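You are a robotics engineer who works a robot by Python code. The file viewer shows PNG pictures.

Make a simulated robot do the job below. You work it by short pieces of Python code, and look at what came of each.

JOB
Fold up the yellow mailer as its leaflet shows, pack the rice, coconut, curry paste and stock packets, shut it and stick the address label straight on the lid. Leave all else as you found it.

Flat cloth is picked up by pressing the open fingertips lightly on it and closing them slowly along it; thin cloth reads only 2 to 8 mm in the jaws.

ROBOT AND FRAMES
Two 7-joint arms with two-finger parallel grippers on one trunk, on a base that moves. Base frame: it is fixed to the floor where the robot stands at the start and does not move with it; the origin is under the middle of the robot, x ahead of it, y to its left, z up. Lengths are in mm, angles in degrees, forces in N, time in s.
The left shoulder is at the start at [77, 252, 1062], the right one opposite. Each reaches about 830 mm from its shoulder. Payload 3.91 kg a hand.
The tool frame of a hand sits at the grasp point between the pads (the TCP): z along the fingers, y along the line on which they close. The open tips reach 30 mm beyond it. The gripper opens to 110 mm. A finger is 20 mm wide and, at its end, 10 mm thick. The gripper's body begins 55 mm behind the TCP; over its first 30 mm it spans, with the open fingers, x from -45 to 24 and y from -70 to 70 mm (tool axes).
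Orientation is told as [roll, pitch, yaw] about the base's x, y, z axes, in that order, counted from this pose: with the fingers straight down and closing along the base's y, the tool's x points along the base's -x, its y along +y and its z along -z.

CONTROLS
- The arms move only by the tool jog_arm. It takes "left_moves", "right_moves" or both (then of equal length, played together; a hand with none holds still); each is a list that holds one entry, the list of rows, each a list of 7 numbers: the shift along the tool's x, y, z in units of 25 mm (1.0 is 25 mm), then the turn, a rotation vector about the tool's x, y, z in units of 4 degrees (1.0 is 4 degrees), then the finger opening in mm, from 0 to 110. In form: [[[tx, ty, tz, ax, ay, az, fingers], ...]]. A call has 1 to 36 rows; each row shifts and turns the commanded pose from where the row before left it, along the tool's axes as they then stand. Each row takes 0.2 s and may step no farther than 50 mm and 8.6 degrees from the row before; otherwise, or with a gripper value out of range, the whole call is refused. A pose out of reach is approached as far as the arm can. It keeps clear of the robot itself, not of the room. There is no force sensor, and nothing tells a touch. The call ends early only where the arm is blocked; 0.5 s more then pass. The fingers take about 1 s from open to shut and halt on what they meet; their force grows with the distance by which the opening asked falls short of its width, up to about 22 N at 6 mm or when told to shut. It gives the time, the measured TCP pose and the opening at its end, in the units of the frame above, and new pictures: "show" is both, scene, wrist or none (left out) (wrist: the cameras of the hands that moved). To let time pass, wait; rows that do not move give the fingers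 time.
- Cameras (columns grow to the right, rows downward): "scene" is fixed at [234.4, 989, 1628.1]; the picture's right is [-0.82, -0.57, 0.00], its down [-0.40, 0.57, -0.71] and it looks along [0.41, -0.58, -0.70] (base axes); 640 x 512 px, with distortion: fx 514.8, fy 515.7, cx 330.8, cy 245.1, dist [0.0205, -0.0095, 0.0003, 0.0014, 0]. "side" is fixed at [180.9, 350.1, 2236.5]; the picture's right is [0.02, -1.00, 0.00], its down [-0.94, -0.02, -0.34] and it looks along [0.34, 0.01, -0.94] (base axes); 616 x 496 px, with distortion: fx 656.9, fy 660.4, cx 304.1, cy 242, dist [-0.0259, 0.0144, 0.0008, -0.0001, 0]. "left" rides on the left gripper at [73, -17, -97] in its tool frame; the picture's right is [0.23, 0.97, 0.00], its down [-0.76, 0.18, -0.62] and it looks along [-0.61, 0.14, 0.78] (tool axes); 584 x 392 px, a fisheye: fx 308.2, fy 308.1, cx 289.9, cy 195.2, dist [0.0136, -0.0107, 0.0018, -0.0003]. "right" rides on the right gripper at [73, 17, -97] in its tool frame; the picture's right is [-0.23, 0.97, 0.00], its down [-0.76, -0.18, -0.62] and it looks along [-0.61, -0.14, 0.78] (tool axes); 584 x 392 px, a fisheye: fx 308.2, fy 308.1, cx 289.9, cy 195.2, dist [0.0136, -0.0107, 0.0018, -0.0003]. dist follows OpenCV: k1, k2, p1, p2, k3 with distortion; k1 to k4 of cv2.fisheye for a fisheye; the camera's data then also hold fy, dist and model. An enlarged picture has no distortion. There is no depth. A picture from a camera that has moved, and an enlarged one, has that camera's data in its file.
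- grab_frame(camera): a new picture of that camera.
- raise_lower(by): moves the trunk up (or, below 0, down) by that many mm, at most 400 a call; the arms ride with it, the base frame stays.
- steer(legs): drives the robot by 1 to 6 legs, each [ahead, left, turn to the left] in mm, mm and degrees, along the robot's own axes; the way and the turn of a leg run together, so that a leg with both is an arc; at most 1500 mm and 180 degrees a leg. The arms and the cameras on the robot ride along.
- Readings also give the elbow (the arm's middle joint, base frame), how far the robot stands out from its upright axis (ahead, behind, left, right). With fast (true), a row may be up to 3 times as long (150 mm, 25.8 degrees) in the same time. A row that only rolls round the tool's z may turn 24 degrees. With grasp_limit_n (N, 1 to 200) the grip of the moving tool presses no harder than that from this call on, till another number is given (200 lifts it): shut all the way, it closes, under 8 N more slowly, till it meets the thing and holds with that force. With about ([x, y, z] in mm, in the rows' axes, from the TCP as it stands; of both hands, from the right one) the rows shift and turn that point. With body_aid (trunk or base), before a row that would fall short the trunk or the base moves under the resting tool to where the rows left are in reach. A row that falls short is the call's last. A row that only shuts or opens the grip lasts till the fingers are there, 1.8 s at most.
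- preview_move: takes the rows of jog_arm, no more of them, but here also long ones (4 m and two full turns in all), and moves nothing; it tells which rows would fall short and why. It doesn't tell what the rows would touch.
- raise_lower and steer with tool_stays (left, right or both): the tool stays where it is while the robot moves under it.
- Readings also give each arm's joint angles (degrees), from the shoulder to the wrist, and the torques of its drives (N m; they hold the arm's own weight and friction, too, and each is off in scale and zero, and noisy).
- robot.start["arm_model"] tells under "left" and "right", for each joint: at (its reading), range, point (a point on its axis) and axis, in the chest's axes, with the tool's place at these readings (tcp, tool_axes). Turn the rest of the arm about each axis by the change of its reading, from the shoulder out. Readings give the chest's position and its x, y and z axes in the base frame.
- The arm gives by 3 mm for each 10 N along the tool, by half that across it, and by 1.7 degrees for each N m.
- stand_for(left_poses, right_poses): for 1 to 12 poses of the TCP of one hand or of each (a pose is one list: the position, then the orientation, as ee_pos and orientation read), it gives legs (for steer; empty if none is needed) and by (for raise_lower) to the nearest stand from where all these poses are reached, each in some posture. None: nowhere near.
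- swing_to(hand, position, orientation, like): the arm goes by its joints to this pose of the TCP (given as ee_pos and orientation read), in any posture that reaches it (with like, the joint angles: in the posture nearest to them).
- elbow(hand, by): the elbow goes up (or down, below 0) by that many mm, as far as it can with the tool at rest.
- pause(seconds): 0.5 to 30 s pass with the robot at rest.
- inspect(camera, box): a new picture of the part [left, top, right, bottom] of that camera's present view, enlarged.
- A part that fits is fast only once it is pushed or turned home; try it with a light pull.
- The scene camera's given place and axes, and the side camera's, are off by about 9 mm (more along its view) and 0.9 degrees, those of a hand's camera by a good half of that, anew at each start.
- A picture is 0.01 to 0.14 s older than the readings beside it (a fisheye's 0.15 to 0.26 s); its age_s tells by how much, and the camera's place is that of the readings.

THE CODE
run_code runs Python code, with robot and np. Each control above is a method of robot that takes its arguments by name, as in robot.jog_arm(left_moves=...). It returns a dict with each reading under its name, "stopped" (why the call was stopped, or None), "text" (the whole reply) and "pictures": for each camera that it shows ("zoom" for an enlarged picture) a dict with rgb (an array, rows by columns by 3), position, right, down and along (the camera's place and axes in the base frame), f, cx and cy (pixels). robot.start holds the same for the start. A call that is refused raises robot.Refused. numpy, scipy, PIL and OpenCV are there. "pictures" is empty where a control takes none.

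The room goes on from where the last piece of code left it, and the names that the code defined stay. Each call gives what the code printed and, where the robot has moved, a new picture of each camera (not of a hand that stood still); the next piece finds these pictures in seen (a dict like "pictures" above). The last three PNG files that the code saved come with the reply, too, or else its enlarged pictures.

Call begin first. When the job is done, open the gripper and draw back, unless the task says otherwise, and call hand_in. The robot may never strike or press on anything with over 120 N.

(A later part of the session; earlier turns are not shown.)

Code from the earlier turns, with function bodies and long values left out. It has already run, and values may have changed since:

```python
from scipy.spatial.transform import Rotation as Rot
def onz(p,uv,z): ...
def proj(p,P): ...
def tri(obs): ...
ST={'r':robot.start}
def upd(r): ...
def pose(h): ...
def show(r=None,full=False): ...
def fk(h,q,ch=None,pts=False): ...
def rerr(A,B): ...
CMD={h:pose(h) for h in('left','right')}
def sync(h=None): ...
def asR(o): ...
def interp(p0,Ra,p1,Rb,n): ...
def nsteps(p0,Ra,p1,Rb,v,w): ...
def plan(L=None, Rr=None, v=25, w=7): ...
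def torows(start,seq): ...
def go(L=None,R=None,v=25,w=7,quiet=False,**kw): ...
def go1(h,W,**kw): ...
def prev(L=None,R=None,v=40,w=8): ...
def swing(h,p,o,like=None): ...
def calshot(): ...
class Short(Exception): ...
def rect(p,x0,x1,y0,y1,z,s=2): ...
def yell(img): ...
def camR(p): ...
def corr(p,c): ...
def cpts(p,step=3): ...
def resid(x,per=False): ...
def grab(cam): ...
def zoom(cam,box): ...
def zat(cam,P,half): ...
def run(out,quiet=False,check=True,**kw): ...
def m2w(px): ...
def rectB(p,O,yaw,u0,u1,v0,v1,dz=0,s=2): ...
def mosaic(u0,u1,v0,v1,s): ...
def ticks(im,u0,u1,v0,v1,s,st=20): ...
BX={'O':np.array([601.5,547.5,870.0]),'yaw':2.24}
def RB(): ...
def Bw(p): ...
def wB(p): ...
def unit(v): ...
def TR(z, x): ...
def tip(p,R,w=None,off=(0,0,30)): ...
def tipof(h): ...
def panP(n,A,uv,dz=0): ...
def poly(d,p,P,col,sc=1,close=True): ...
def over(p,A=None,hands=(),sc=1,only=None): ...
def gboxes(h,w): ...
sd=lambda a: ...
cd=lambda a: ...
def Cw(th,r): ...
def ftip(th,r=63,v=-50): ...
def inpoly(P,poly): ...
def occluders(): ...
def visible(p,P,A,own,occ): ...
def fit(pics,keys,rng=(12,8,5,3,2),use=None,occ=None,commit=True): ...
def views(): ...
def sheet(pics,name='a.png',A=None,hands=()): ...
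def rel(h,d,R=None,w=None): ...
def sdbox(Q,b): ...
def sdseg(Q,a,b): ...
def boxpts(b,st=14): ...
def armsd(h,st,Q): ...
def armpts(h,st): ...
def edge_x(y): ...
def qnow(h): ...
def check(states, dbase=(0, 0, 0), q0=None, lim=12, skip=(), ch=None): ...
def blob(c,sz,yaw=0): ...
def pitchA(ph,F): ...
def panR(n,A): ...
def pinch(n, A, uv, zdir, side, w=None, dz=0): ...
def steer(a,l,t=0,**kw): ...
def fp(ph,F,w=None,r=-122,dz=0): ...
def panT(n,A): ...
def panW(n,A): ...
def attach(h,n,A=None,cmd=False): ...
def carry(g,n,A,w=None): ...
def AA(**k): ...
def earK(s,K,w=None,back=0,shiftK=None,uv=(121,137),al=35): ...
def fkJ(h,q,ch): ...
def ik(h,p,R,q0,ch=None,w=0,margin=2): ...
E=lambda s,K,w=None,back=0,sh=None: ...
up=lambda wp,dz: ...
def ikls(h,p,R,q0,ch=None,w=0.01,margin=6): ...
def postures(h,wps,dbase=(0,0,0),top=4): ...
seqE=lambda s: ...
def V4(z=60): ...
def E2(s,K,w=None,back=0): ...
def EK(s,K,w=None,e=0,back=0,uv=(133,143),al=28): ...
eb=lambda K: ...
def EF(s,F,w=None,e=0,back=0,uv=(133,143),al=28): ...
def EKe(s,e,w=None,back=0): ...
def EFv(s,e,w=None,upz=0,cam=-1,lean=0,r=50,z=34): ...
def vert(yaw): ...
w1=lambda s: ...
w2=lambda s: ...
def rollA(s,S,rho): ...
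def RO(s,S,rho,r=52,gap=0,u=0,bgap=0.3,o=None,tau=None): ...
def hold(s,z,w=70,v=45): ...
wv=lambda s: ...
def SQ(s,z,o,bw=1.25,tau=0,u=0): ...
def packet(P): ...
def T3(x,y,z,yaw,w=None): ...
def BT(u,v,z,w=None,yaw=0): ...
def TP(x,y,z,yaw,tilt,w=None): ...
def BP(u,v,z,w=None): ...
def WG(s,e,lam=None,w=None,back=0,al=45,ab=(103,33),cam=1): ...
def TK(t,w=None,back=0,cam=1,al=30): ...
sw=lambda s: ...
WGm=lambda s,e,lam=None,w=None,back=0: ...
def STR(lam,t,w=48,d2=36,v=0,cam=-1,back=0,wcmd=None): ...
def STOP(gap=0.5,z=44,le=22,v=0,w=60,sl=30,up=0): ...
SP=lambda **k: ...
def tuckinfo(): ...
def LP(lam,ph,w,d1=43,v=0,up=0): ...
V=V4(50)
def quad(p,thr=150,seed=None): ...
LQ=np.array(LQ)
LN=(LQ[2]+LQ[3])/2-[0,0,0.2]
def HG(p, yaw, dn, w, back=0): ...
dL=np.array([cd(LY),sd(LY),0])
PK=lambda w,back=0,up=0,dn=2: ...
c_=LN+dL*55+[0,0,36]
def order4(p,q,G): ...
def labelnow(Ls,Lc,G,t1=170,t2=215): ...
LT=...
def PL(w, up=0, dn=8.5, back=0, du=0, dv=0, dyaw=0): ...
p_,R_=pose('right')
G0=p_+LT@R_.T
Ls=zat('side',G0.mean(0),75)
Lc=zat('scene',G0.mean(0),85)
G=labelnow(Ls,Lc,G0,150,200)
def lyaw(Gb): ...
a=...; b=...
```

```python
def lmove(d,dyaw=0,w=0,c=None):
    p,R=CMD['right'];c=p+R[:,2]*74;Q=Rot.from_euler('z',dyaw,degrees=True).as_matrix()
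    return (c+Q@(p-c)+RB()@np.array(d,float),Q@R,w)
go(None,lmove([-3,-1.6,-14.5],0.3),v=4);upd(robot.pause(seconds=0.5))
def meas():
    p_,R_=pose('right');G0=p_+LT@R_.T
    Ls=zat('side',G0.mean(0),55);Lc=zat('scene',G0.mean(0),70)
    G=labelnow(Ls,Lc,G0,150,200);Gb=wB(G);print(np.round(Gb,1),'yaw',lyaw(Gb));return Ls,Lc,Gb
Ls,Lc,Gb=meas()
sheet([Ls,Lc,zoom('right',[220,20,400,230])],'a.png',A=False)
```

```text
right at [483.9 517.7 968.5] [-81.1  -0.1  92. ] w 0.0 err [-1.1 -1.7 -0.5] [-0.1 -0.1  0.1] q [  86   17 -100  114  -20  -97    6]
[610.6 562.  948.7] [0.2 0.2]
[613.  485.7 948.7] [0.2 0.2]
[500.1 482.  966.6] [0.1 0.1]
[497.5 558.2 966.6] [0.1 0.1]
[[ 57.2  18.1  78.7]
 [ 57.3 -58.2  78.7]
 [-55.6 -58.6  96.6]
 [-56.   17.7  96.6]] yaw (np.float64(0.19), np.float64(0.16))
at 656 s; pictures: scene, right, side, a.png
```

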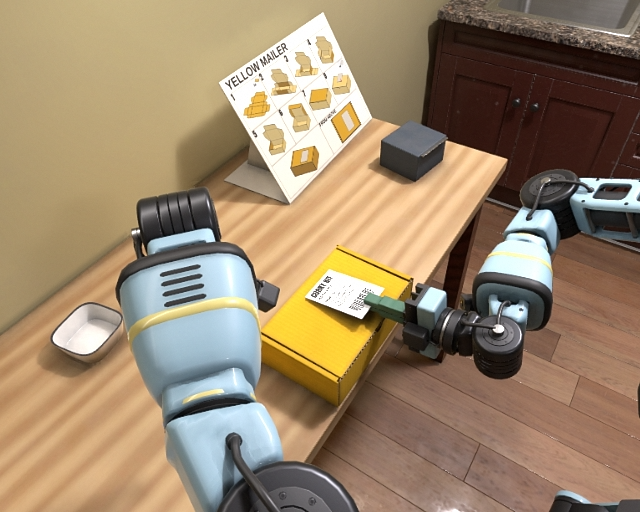

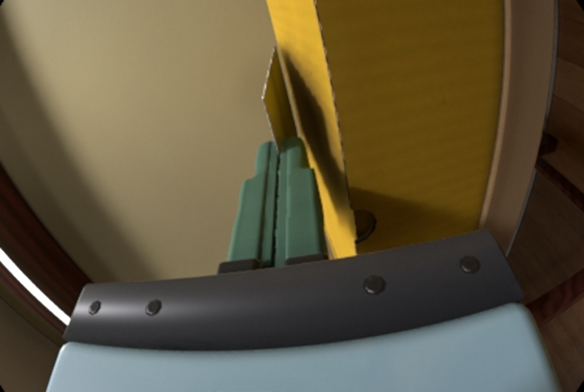

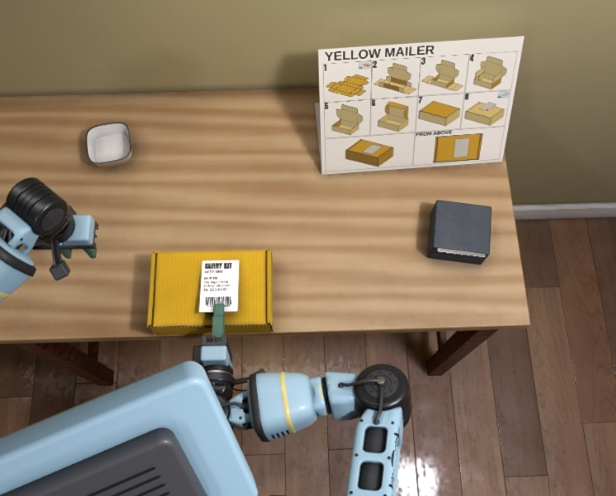

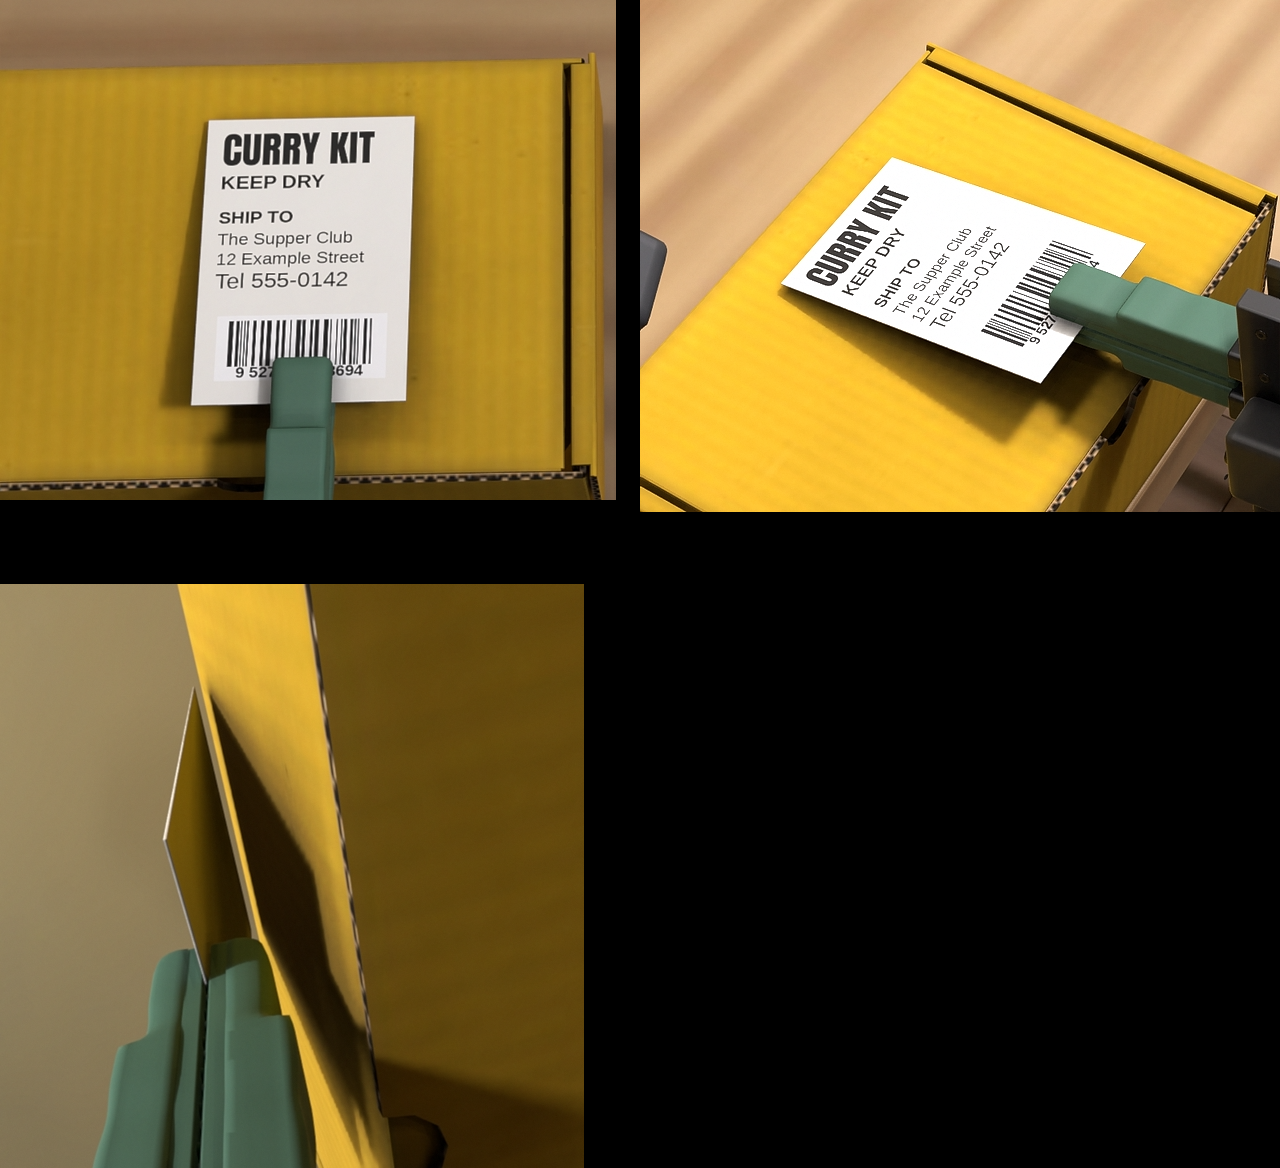

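```python
prev([BT(49,100,150,30),BT(49,-20,120,30),BT(49,-20,92,30)],None)
go(None,lmove([0,0,4]),v=4)
go([BT(49,100,150,30),BT(49,-20,120,30)],None,v=20);go(BT(49,-20,92,30),None,v=6);upd(robot.pause(seconds=0.5))
p_,R_=pose('right');print(np.round(wB(p_+LT@R_.T),1),tipof('left'))
sheet([grab('left'),zoom('right',[220,0,400,210]),zat('scene',Bw([0,-20,85]),70)],'a.png',A=False)
```

```text
9 rows: every row is in reach
right at [483.3 518.2 973.5] [-81.1  -0.1  92. ] w 0.0 err [-1.7 -1.2  0.5] [-0.1 -0.1  0.1] q [ 86  17 -99 115 -19 -98   6]
left at [ 604.4  523.1 1020.3] [0.3 0.2 2. ] w 30.3 err [ 0.8 -0.6  0.3] [0.3 0.2 0.3] q [115  -6 -95  37  97 -90  46]
left at [603.6 523.5 993.3] [0.3 0.2 2. ] w 30.3 err [ 0.  -0.2  1.3] [0.3 0.2 0.3] q [113  -6 -95  37  95 -88  46]
[[ 58.2  16.3  83.5]
 [ 58.1 -59.8  83.6]
 [-54.7 -60.  101.4]
 [-54.9  16.1 101.4]] [ 49.  -20.   93.7]
at 662 s; pictures: scene, right, left, side, a.png
```

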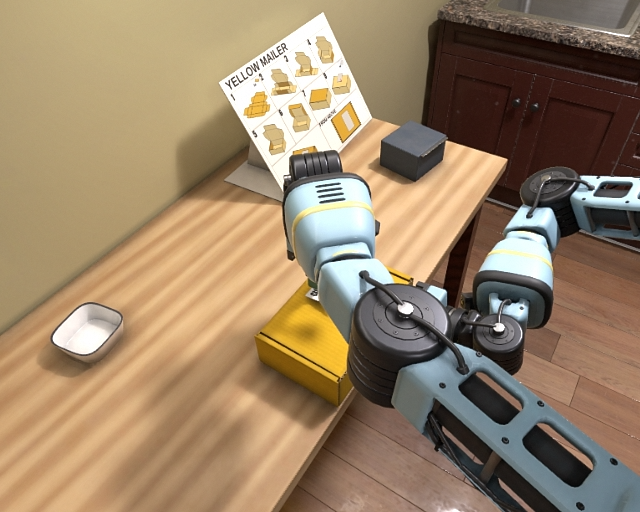

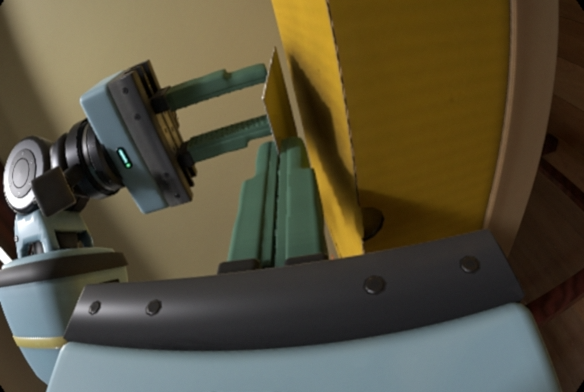

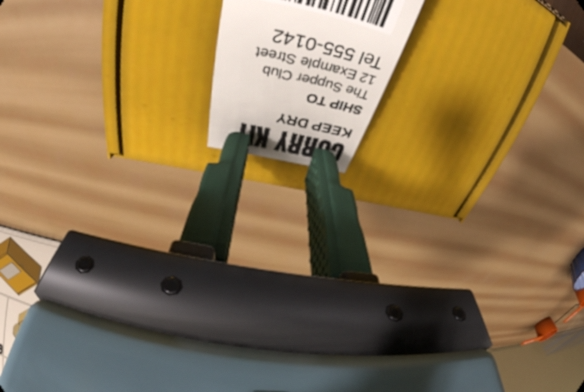

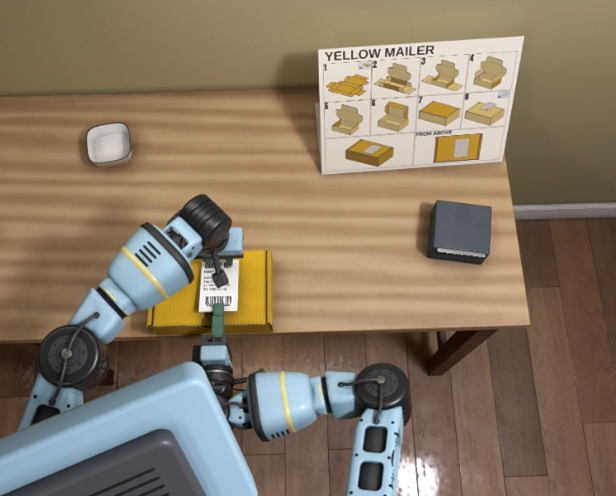

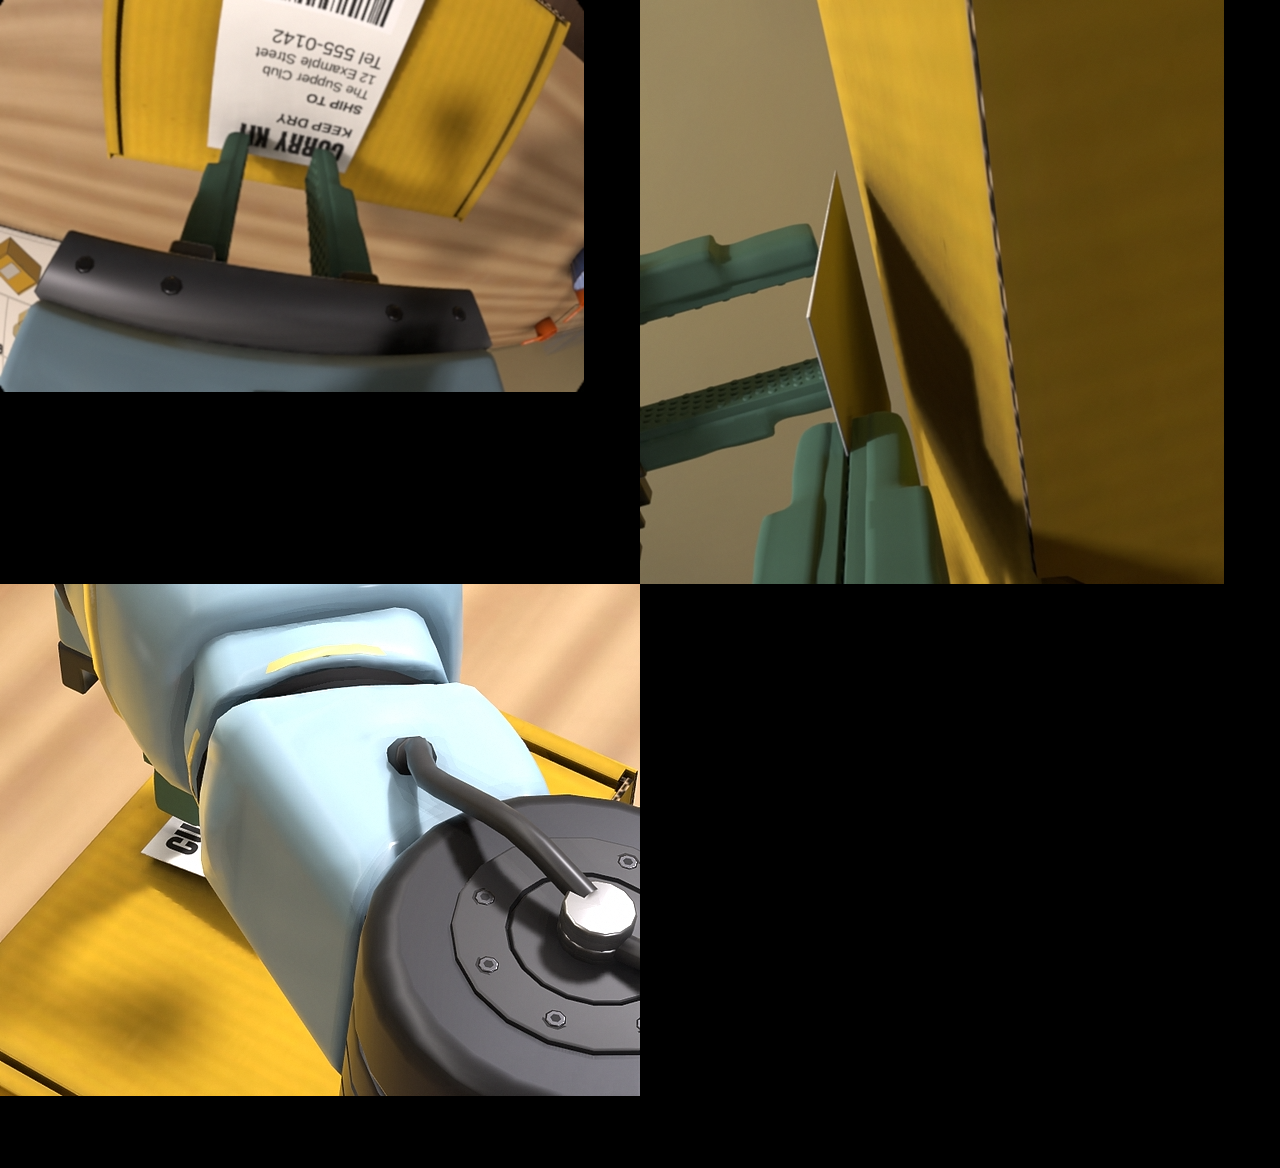

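```python
go(None,lmove([0,0,-6.7]),v=2);upd(robot.pause(seconds=0.5))
z0=zoom('right',[220,0,400,210])
go([BT(49,-20,82,30)],None,v=4);go([BT(49,-20,77,30)],None,v=1.5);upd(robot.pause(seconds=0.5))
p_,R_=pose('right');print(np.round(wB(p_+LT@R_.T),1),tipof('left'))
sheet([z0,zoom('right',[220,0,400,210]),grab('left'),zat('side',Bw([0,-20,85]),60)],'a.png',A=False)
```

```text
right at [483.1 517.9 967.4] [-81.1  -0.1  92. ] w 0.0 err [-1.9 -1.5  1.1] [-0.1 -0.1  0.1] q [  86   17 -100  114  -20  -97    7]
left at [603.6 523.1 982.6] [0.3 0.2 2. ] w 30.3 err [ 0.  -0.6  0.6] [0.3 0.2 0.3] q [112  -6 -96  38  95 -87  46]
left at [602.8 523.7 978.9] [0.3 0.1 2. ] w 30.2 err [-0.8  0.   1.9] [0.3 0.1 0.3] q [111  -6 -96  38  94 -87  46]
[[ 57.9  16.   77.3]
 [ 57.8 -60.   77.5]
 [-55.  -60.2  95.4]
 [-55.2  15.8  95.4]] [ 48.1 -19.8  78.8]
at 666 s; pictures: scene, right, left, side, a.png
```

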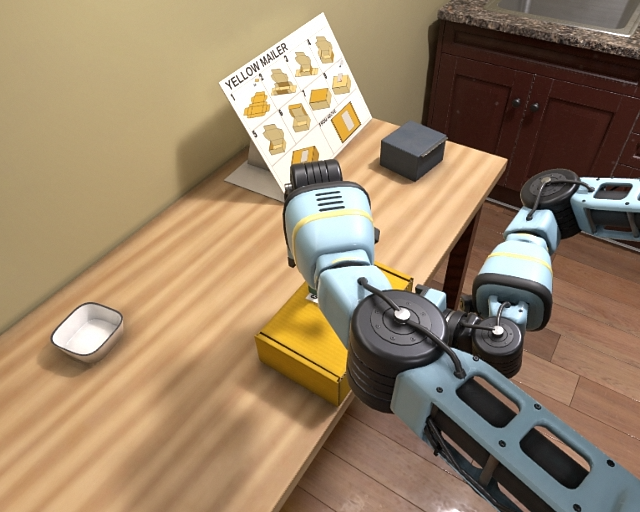

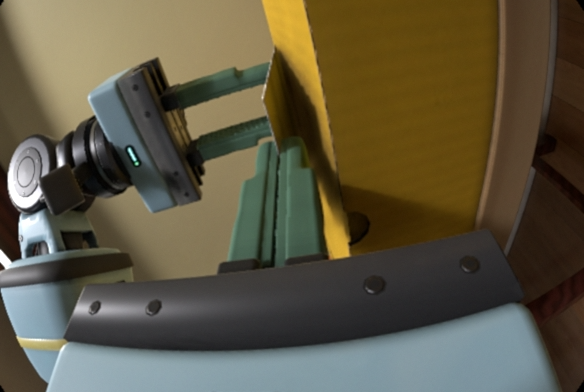

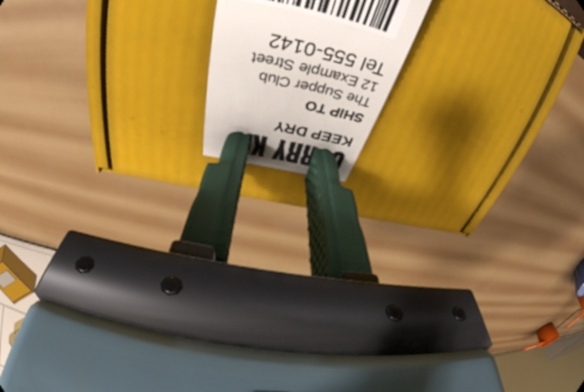

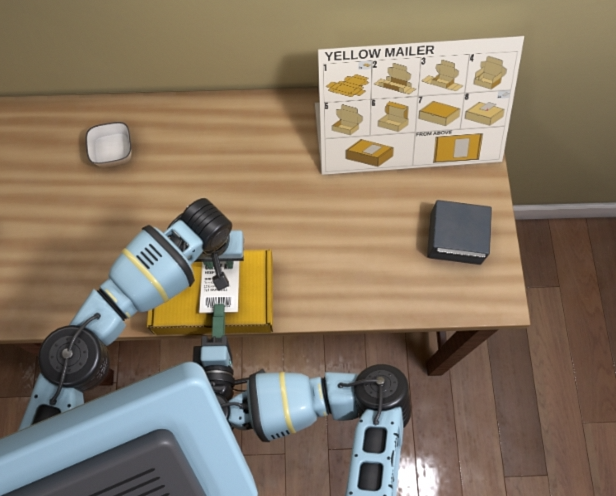

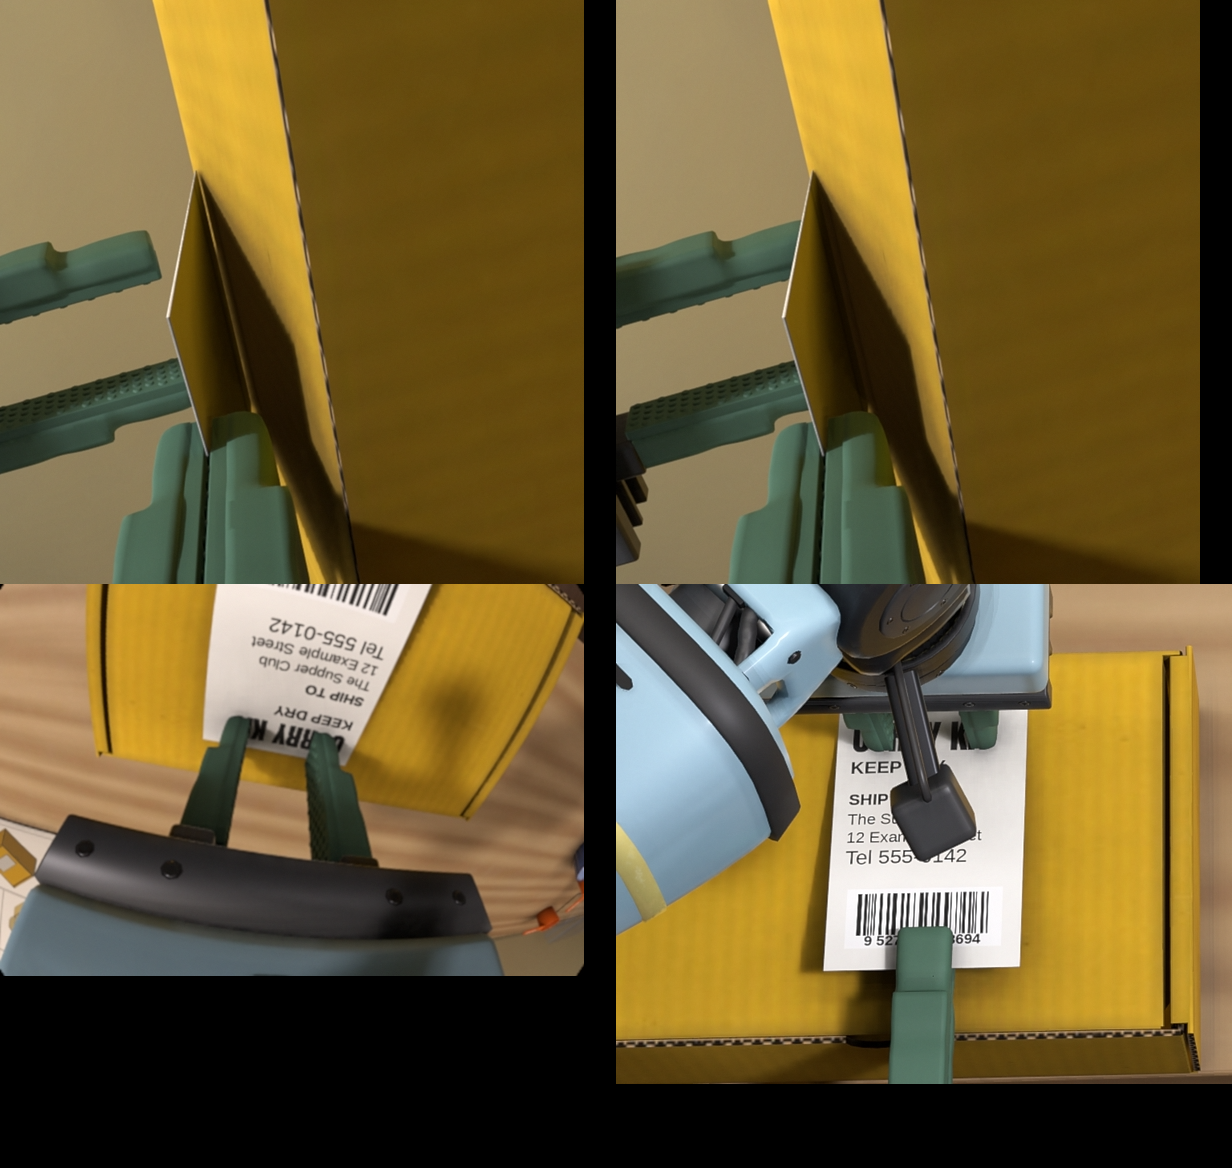

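```python
go(BT(49,-20,76,30),lmove([0,0,0],w=7),v=2);upd(robot.pause(seconds=0.7))
z0=zoom('right',[220,0,400,210])
p,R=CMD['right']
go([BT(49,-20,75.5,30),BT(49,-20,75,30)],[(p-R[:,2]*12,R,7),(p-R[:,2]*24,R,7)],v=2)
upd(robot.pause(seconds=0.7));print(tipof('left'))
sheet([z0,zoom('right',[220,0,400,210]),grab('left'),zat('side',Bw([0,-20,85]),60)],'a.png',A=False)
```

```text
left at [602.7 524.3 977.9] [0.2 0.2 2. ] w 30.1 err [-0.9  0.6  1.9] [0.2 0.2 0.3] q [111  -6 -96  38  94 -87  46]
right at [482.9 517.9 967.2] [-81.   -0.1  92. ] w 8.0 err [-2.1 -1.5  0.9] [-0.1 -0.   0.1] q [  86   17 -100  114  -20  -97    7]
left at [604.9 523.4 975.4] [0.2 0.1 2. ] w 30.1 err [ 1.3 -0.3  0.4] [0.2 0.1 0.3] q [111  -6 -96  38  94 -87  46]
right at [459.2 517.  971.4] [-81.   -0.1  92. ] w 7.9 err [-2.1 -1.6  1.3] [-0.1 -0.   0.1] q [  85   17 -101  118  -21 -101    6]
[ 50.3 -20.2  75.4]
at 670 s; pictures: scene, right, left, side, a.png
```

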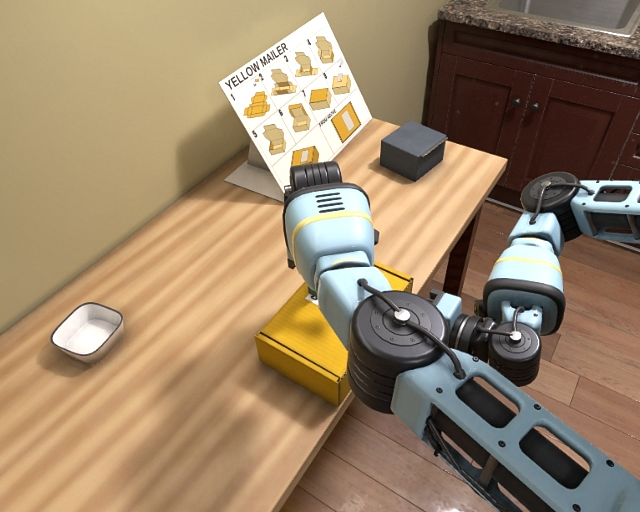

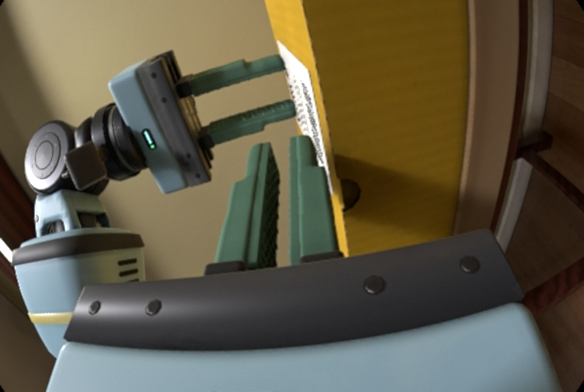

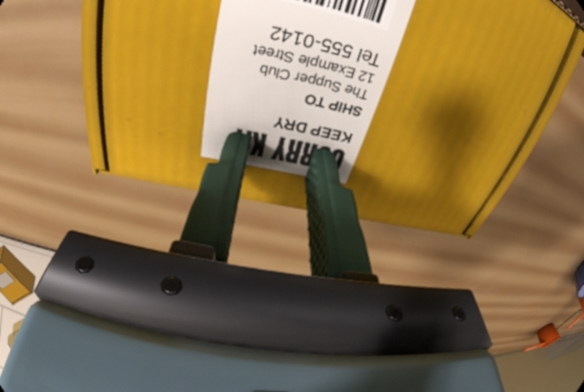

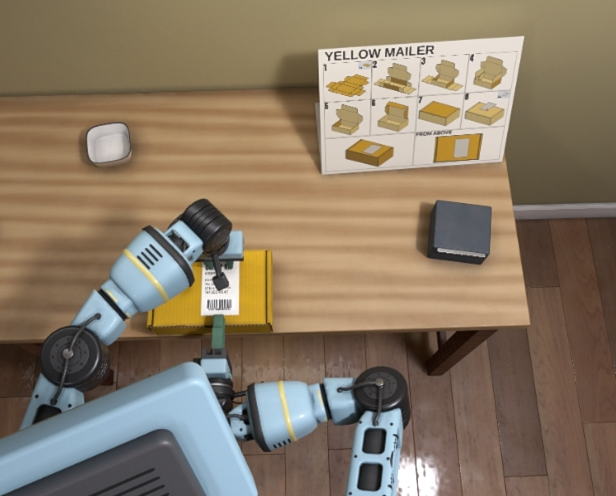

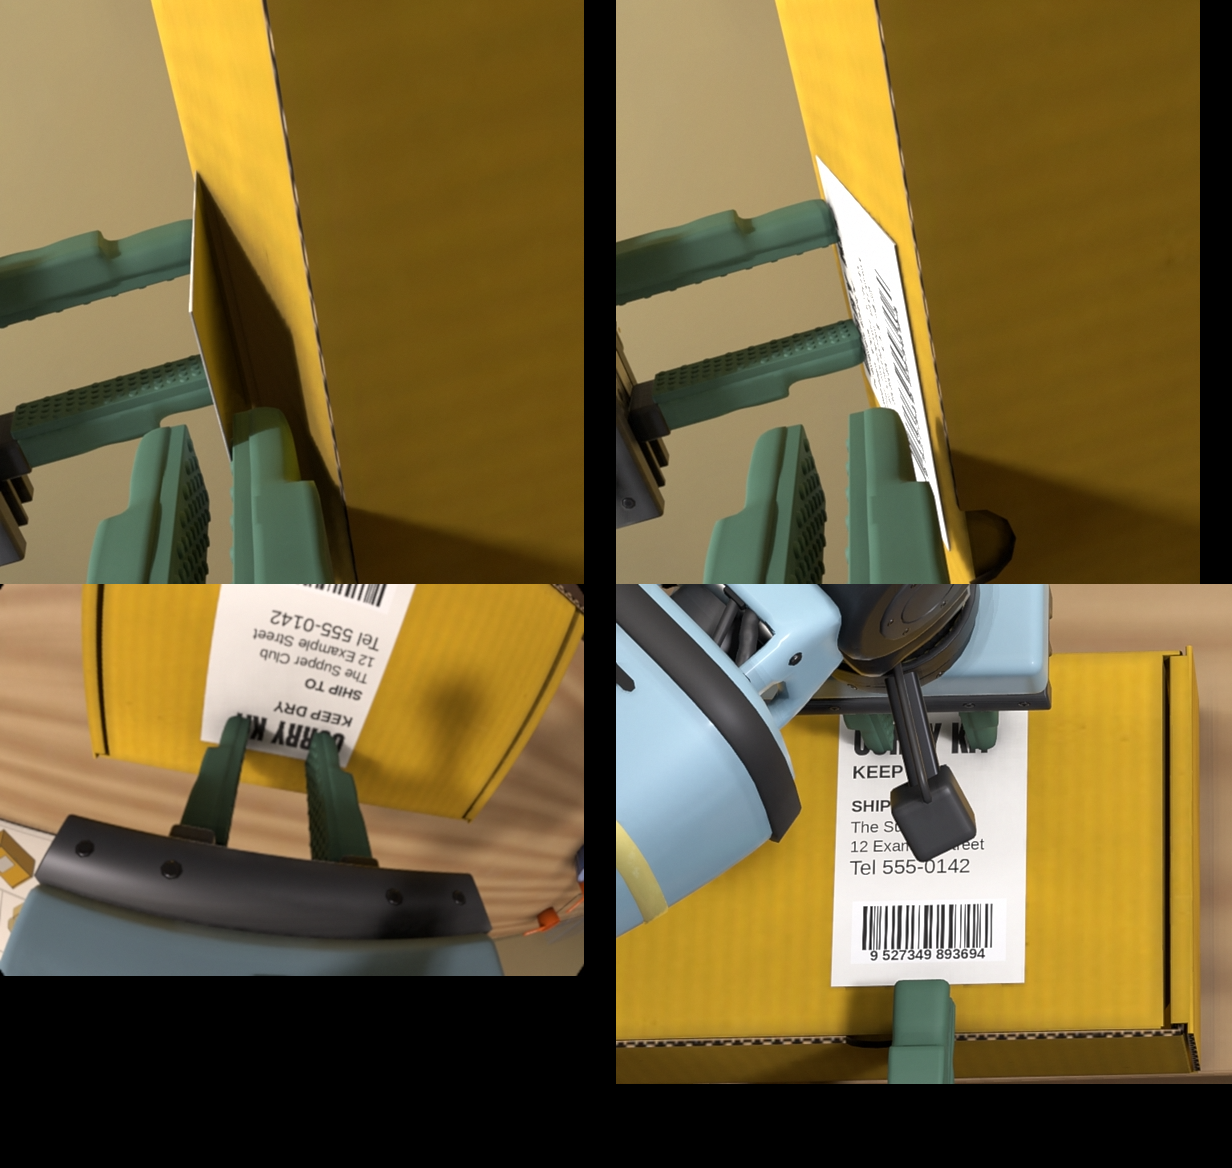

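```python
p,R=CMD['right']
go(None,[(p-R[:,2]*15+[0,0,15],R,7),(np.array([450,380,1030.]),R,30)],v=15)
def press(u,v,z,w=30,hold=1.0):
    go(BT(u,v,84,w),None,v=8,quiet=True);t0=np.array(ST['r']['left_joint torques']) if 'left_joint torques' in ST['r'] else None
    go(BT(u,v,z,w),None,v=2,quiet=True);upd(robot.pause(seconds=hold));print('press',u,v,'cmd z',z,'tip',tipof('left'),ST['r']['stopped'])
    go(BT(u,v,86,w),None,v=5,quiet=True)
print([k for k in ST['r'] if 'left' in k])
go(BT(49,-20,73,30),None,v=1.5);upd(robot.pause(seconds=1.0));print(tipof('left'))
go(BT(49,-20,86,30),None,v=4)
press(22,-20,72.5);press(0,-20,72)
sheet([grab('left'),zat('side',Bw([0,-20,76]),80),grab('right')],'a.png',A=False)
```

```text
right at [ 448.6  379.  1030.8] [-80.9  -0.3  92. ] w 30.1 err [-1.4 -1.   0.8] [0.1 0.1 0.1] q [  92   44 -100  140  -18  -95    5]
['left_ee_pos', 'left_orientation', 'left_gripper_width', 'left_joint angles', 'left_joint torques', 'left_elbow', 'trunk travel left (down, up)']
left at [604.8 523.3 975.3] [0.2 0.1 2. ] w 30.0 err [ 1.2 -0.4  2.3] [0.2 0.1 0.3] q [111  -6 -96  38  94 -87  46]
[ 50.2 -20.3  75.3]
left at [603.4 523.9 986. ] [0.2 0.1 1.9] w 29.9 err [-0.2  0.2  0. ] [0.2 0.1 0.2] q [112  -6 -95  38  94 -88  46]
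press 22 -20 cmd z 72.5 tip [ 20.6 -20.1  75.8] None
press 0 -20 cmd z 72 tip [  0.9 -19.7  75.1] None
at 685 s; pictures: scene, right, left, side, a.png
```

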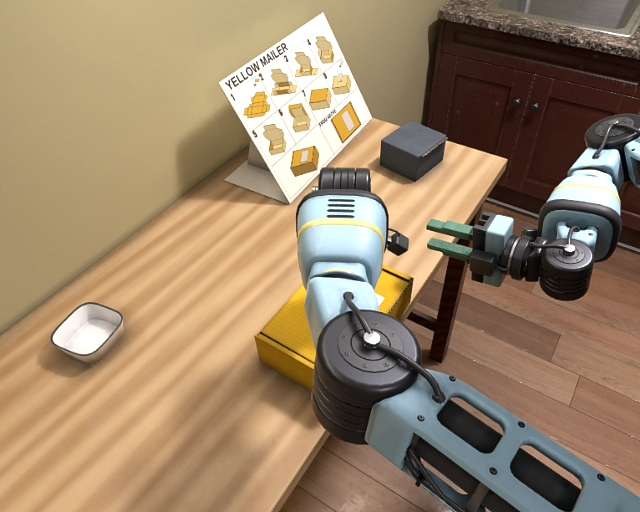

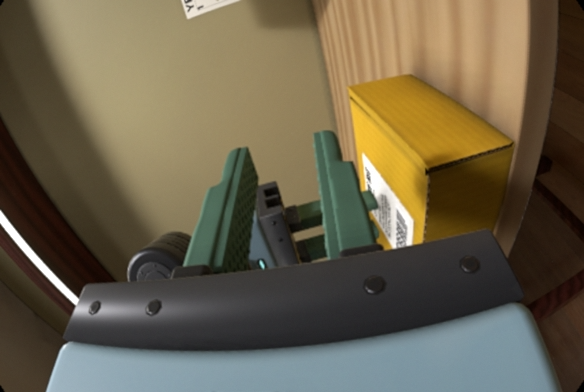

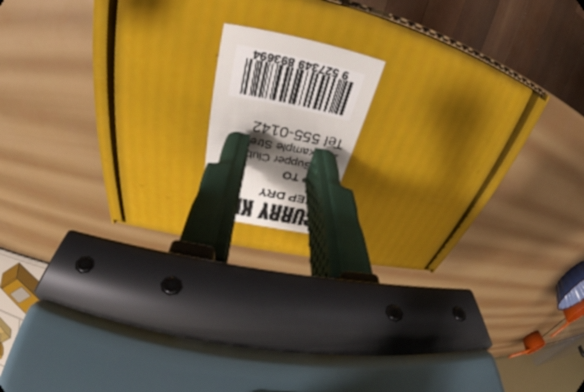

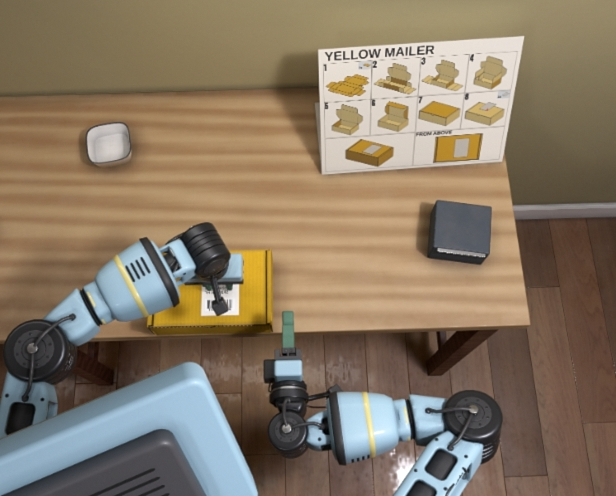

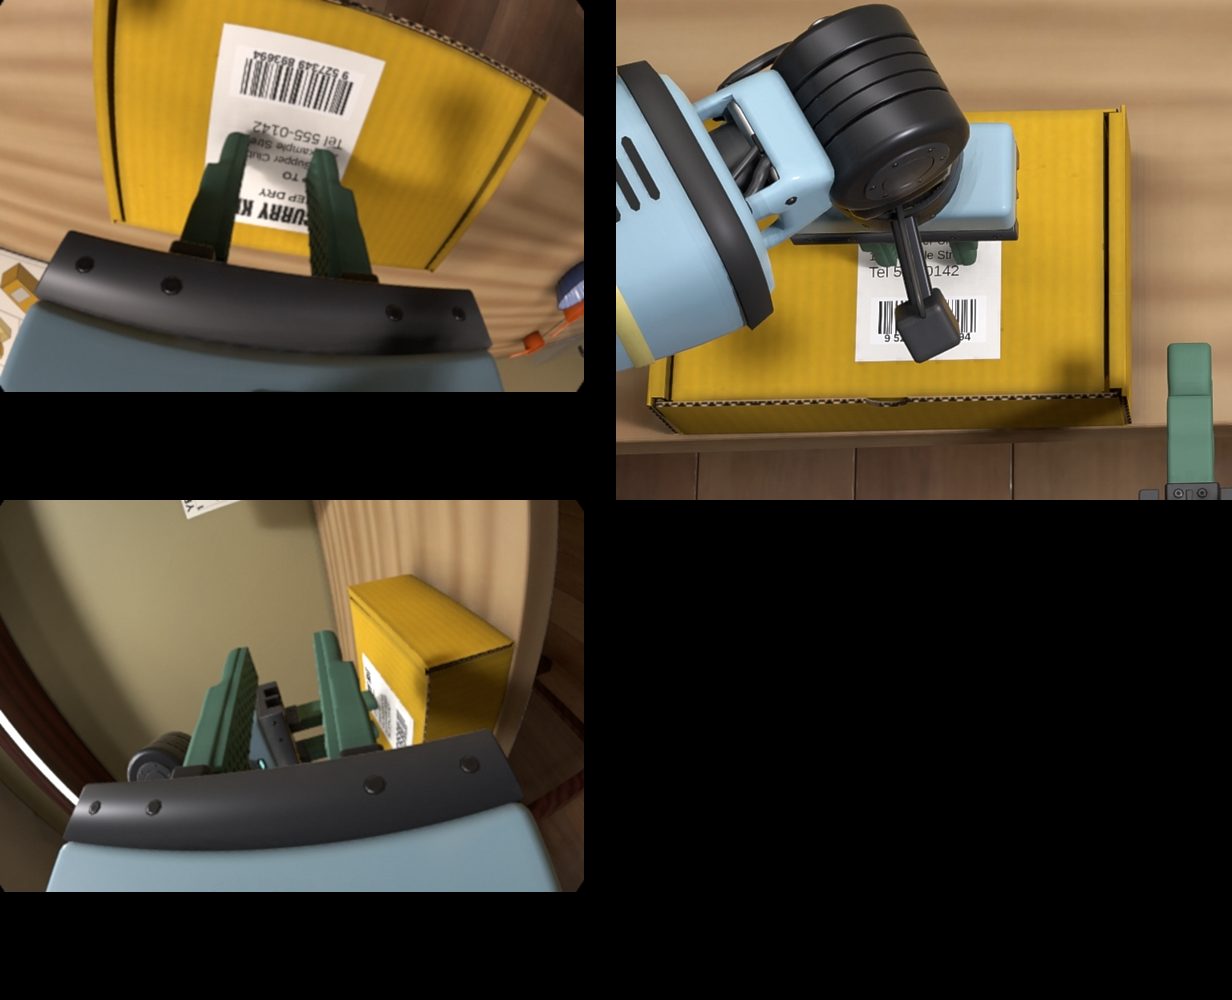

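```python
press(-22,-20,71.5);press(-44,-20,71.5,w=50);press(0,-20,71,w=50);press(44,-20,72,w=50);press(0,-20,71,w=0,hold=1.5)
go([BT(0,-20,130,60),BT(0,200,200,60),(np.array([450,860,1120.]),[0,0,0],80)],None,v=22)
G0=Bw(np.array([[57,18,76.3],[57,-58,76.3],[-57,-58,76.3],[-57,18,76.3]]))
Ls=zat('side',Bw([0,0,76]),80);Lc=zat('scene',Bw([0,0,76]),95)
sheet([Ls,Lc],'a.png',A=False)
try:
    G=labelnow(Ls,Lc,G0,150,200);Gb=wB(G);print(np.round(Gb,1),'yaw',lyaw(Gb))
except Exception as e: print(e)
```

```text
press -22 -20 cmd z 71.5 tip [-20.7 -20.7  73.3] None
press -44 -20 cmd z 71.5 tip [-44.8 -19.7  73.3] None
press 0 -20 cmd z 71 tip [ -1.  -21.3  73.2] None
press 44 -20 cmd z 72 tip [ 44.3 -20.4  74.3] None
press 0 -20 cmd z 71 tip [  0.8 -20.5  74.6] None
left at [ 448.8  858.3 1122.2] [0.1 0.1 0.4] w 79.9 err [-1.2 -1.7  2.2] [0.1 0.1 0.4] q [ 129   60  -92  104  102 -101   46]
[610.4 561.9 945.2] [0.1 0.1]
[612.8 485.7 945.2] [0.1 0.1]
[498.6 481.9 941.8] [0.1 0.1]
[496.1 558.1 942. ] [0. 0.]
[[ 57.   18.   75.2]
 [ 57.1 -58.2  75.2]
 [-57.2 -58.6  71.8]
 [-57.4  17.6  72. ]] yaw (np.float64(0.2), np.float64(0.08))
at 715 s; pictures: scene, left, side, a.png
```

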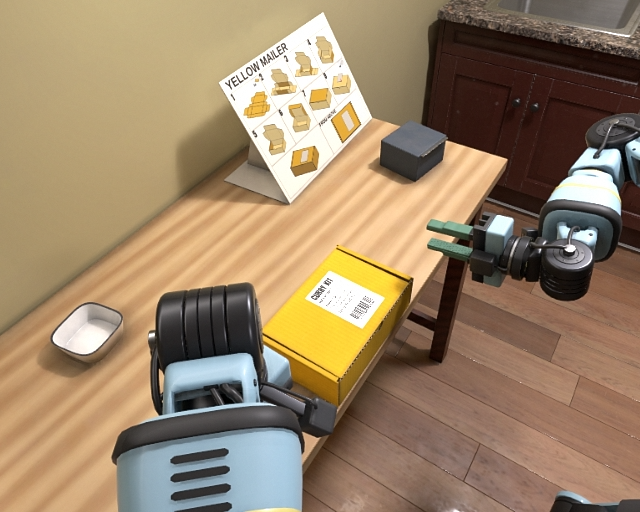

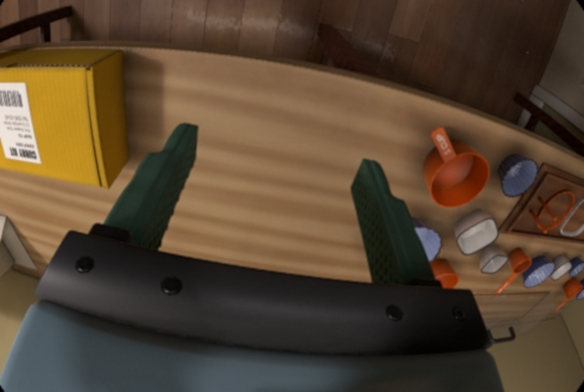

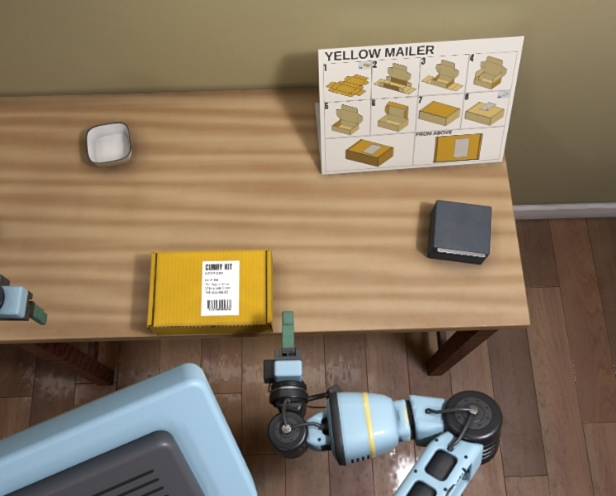

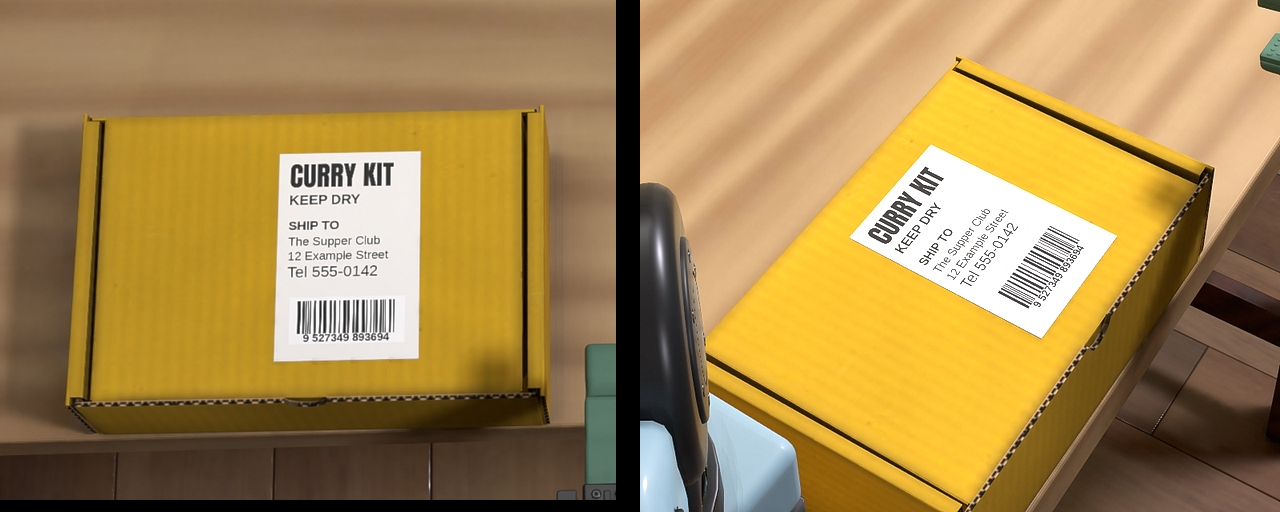

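```python
P0=robot.start['pictures']
a=P0['side']['rgb'];b=grab('side')['rgb'];c=P0['scene']['rgb'];d=grab('scene')['rgb']
sheet([dict(rgb=x) for x in (a,b,c,d)],'a.png',A=False)
```

```text
at 715 s; pictures: a.png
```

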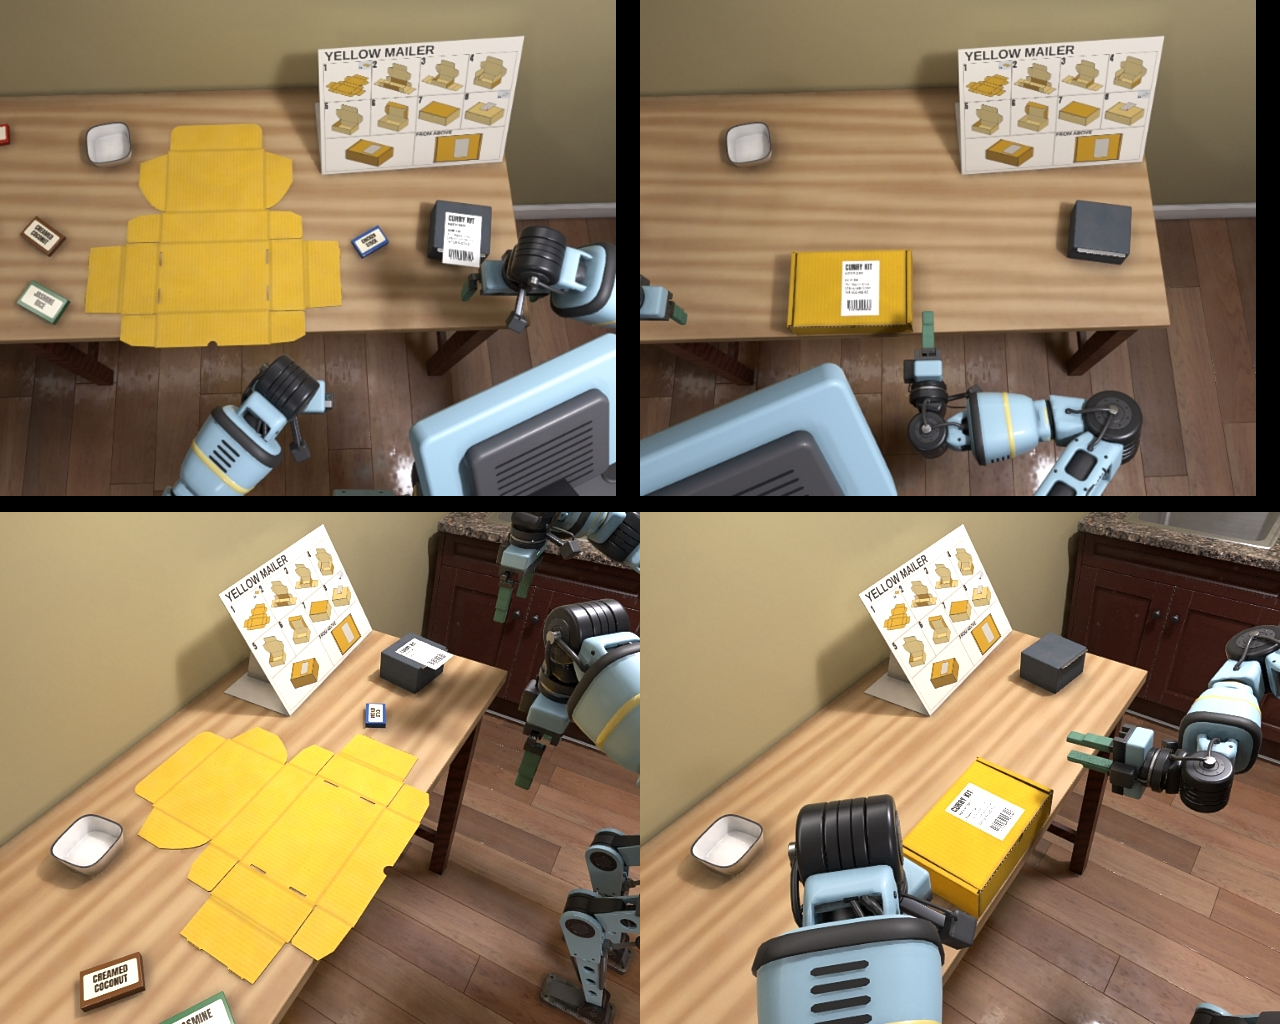

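```python
go(None,[(np.array([440,300,1060.]),None,80),(np.array([430,230,1130.]),[0,0,0],80)],v=25,w=8)
go([BT(-110,150,170,90),BT(-110,0,130,90),BT(-104,0,22,90)],None,v=20)
go(BT(-91+42,0,22,90),None,v=4)
go([BT(-75,0,22,90),BT(-85,0,140,90),(np.array([430,860,1130.]),[0,0,0],90)],None,v=18)
BX['O'][0]+=42
V=V4(50);A=fit(V,['x','y','yaw'],rng=(8,5,3,2),commit=True);sheet(V,'a.png',A=False)
```

```text
Traceback (most recent call last):
  File "code132", line 1, in <module>
    go(None,[(np.array([440,300,1060.]),None,80),(np.array([430,230,1130.]),[0,0,0],80)],v=25,w=8)
    ~~^^^^^^^^^^^^^^^^^^^^^^^^^^^^^^^^^^^^^^^^^^^^^^^^^^^^^^^^^^^^^^^^^^^^^^^^^^^^^^^^^^^^^^^^^^^^
  File "code6", line 70, in go
    def go(L=None,R=None,v=25,w=7,quiet=False,**kw): return run(plan(L,R,v,w),quiet,**kw)
                                                            ~~~^^^^^^^^^^^^^^^^^^^^^^^^^^
  File "code11", line 20, in run
    if 'every row is in reach' not in t: raise Short('preview (chunk %d): '%i+t)
                                         ^^^^^^^^^^^^^^^^^^^^^^^^^^^^^^^^^^^^^^^
Short: preview (chunk 0): right hand would fall short: row 3, 4, 5 (row 3: joint 4 at its end (1 is at the shoulder); short by 22.0 mm and 0.0 degrees; another posture of the arm reaches the last pose; with body_aid the robot looks for a place from which the rows are in reach)
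at 715 s; pictures: scene, side
```

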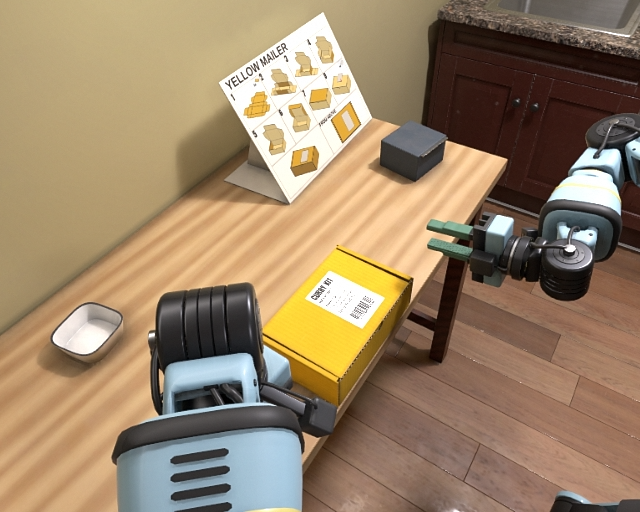

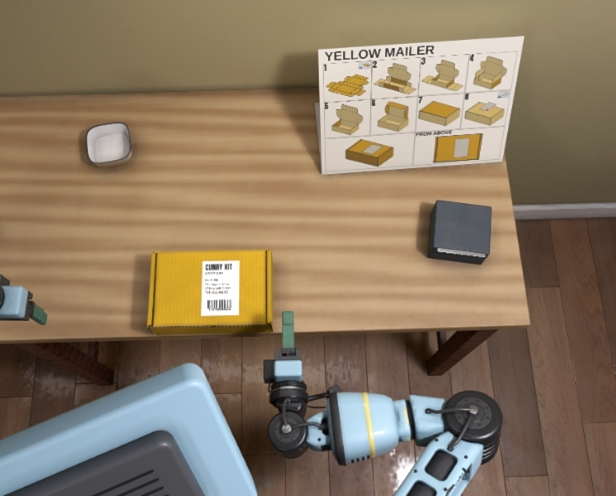

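```python
go(None,[(np.array([490,330,1070.]),[-60,0,70],80),(np.array([470,230,1130.]),[0,0,0],80)],v=25,w=8)
go([BT(-110,150,170,90),BT(-110,0,130,90),BT(-104,0,22,90)],None,v=20)
go(BT(-91+42,0,22,90),None,v=4)
go([BT(-75,0,22,90),BT(-85,0,140,90),(np.array([430,860,1130.]),[0,0,0],90)],None,v=18)
BX['O'][0]+=42
V=V4(50);A=fit(V,['x','y','yaw'],rng=(8,5,3,2),commit=True);sheet(V,'a.png',A=False)
```

```text
right at [ 467.2  229.6 1131.8] [-0.1 -0.3  0.2] w 79.4 err [-2.8 -0.4  1.8] [-0.1 -0.3  0.2] q [ 120   53  -80  100   99 -106   48]
left at [450.4 539.2 920.6] [0.3 0.  2. ] w 89.8 err [ 0.4  0.1 -1.4] [0.3 0.  0.3] q [ 111   13 -103   92   89  -77   82]
left at [504.8 540.6 921.7] [0.2 0.  1.9] w 89.8 err [-0.2 -0.1 -0.3] [0.2 0.  0.2] q [ 110   10 -101   79   91  -79   71]
left at [ 428.8  859.9 1130.3] [0.1 0.1 0.5] w 89.8 err [-1.2 -0.1  0.3] [0.1 0.1 0.5] q [ 129   62  -90  109  103 -102   49]
fit {'x': 595.1, 'y': 542.6, 'yaw': 1.9} n [193, 220, 279, 427] med 0.51
at 733 s; pictures: scene, right, left, side, a.png
```

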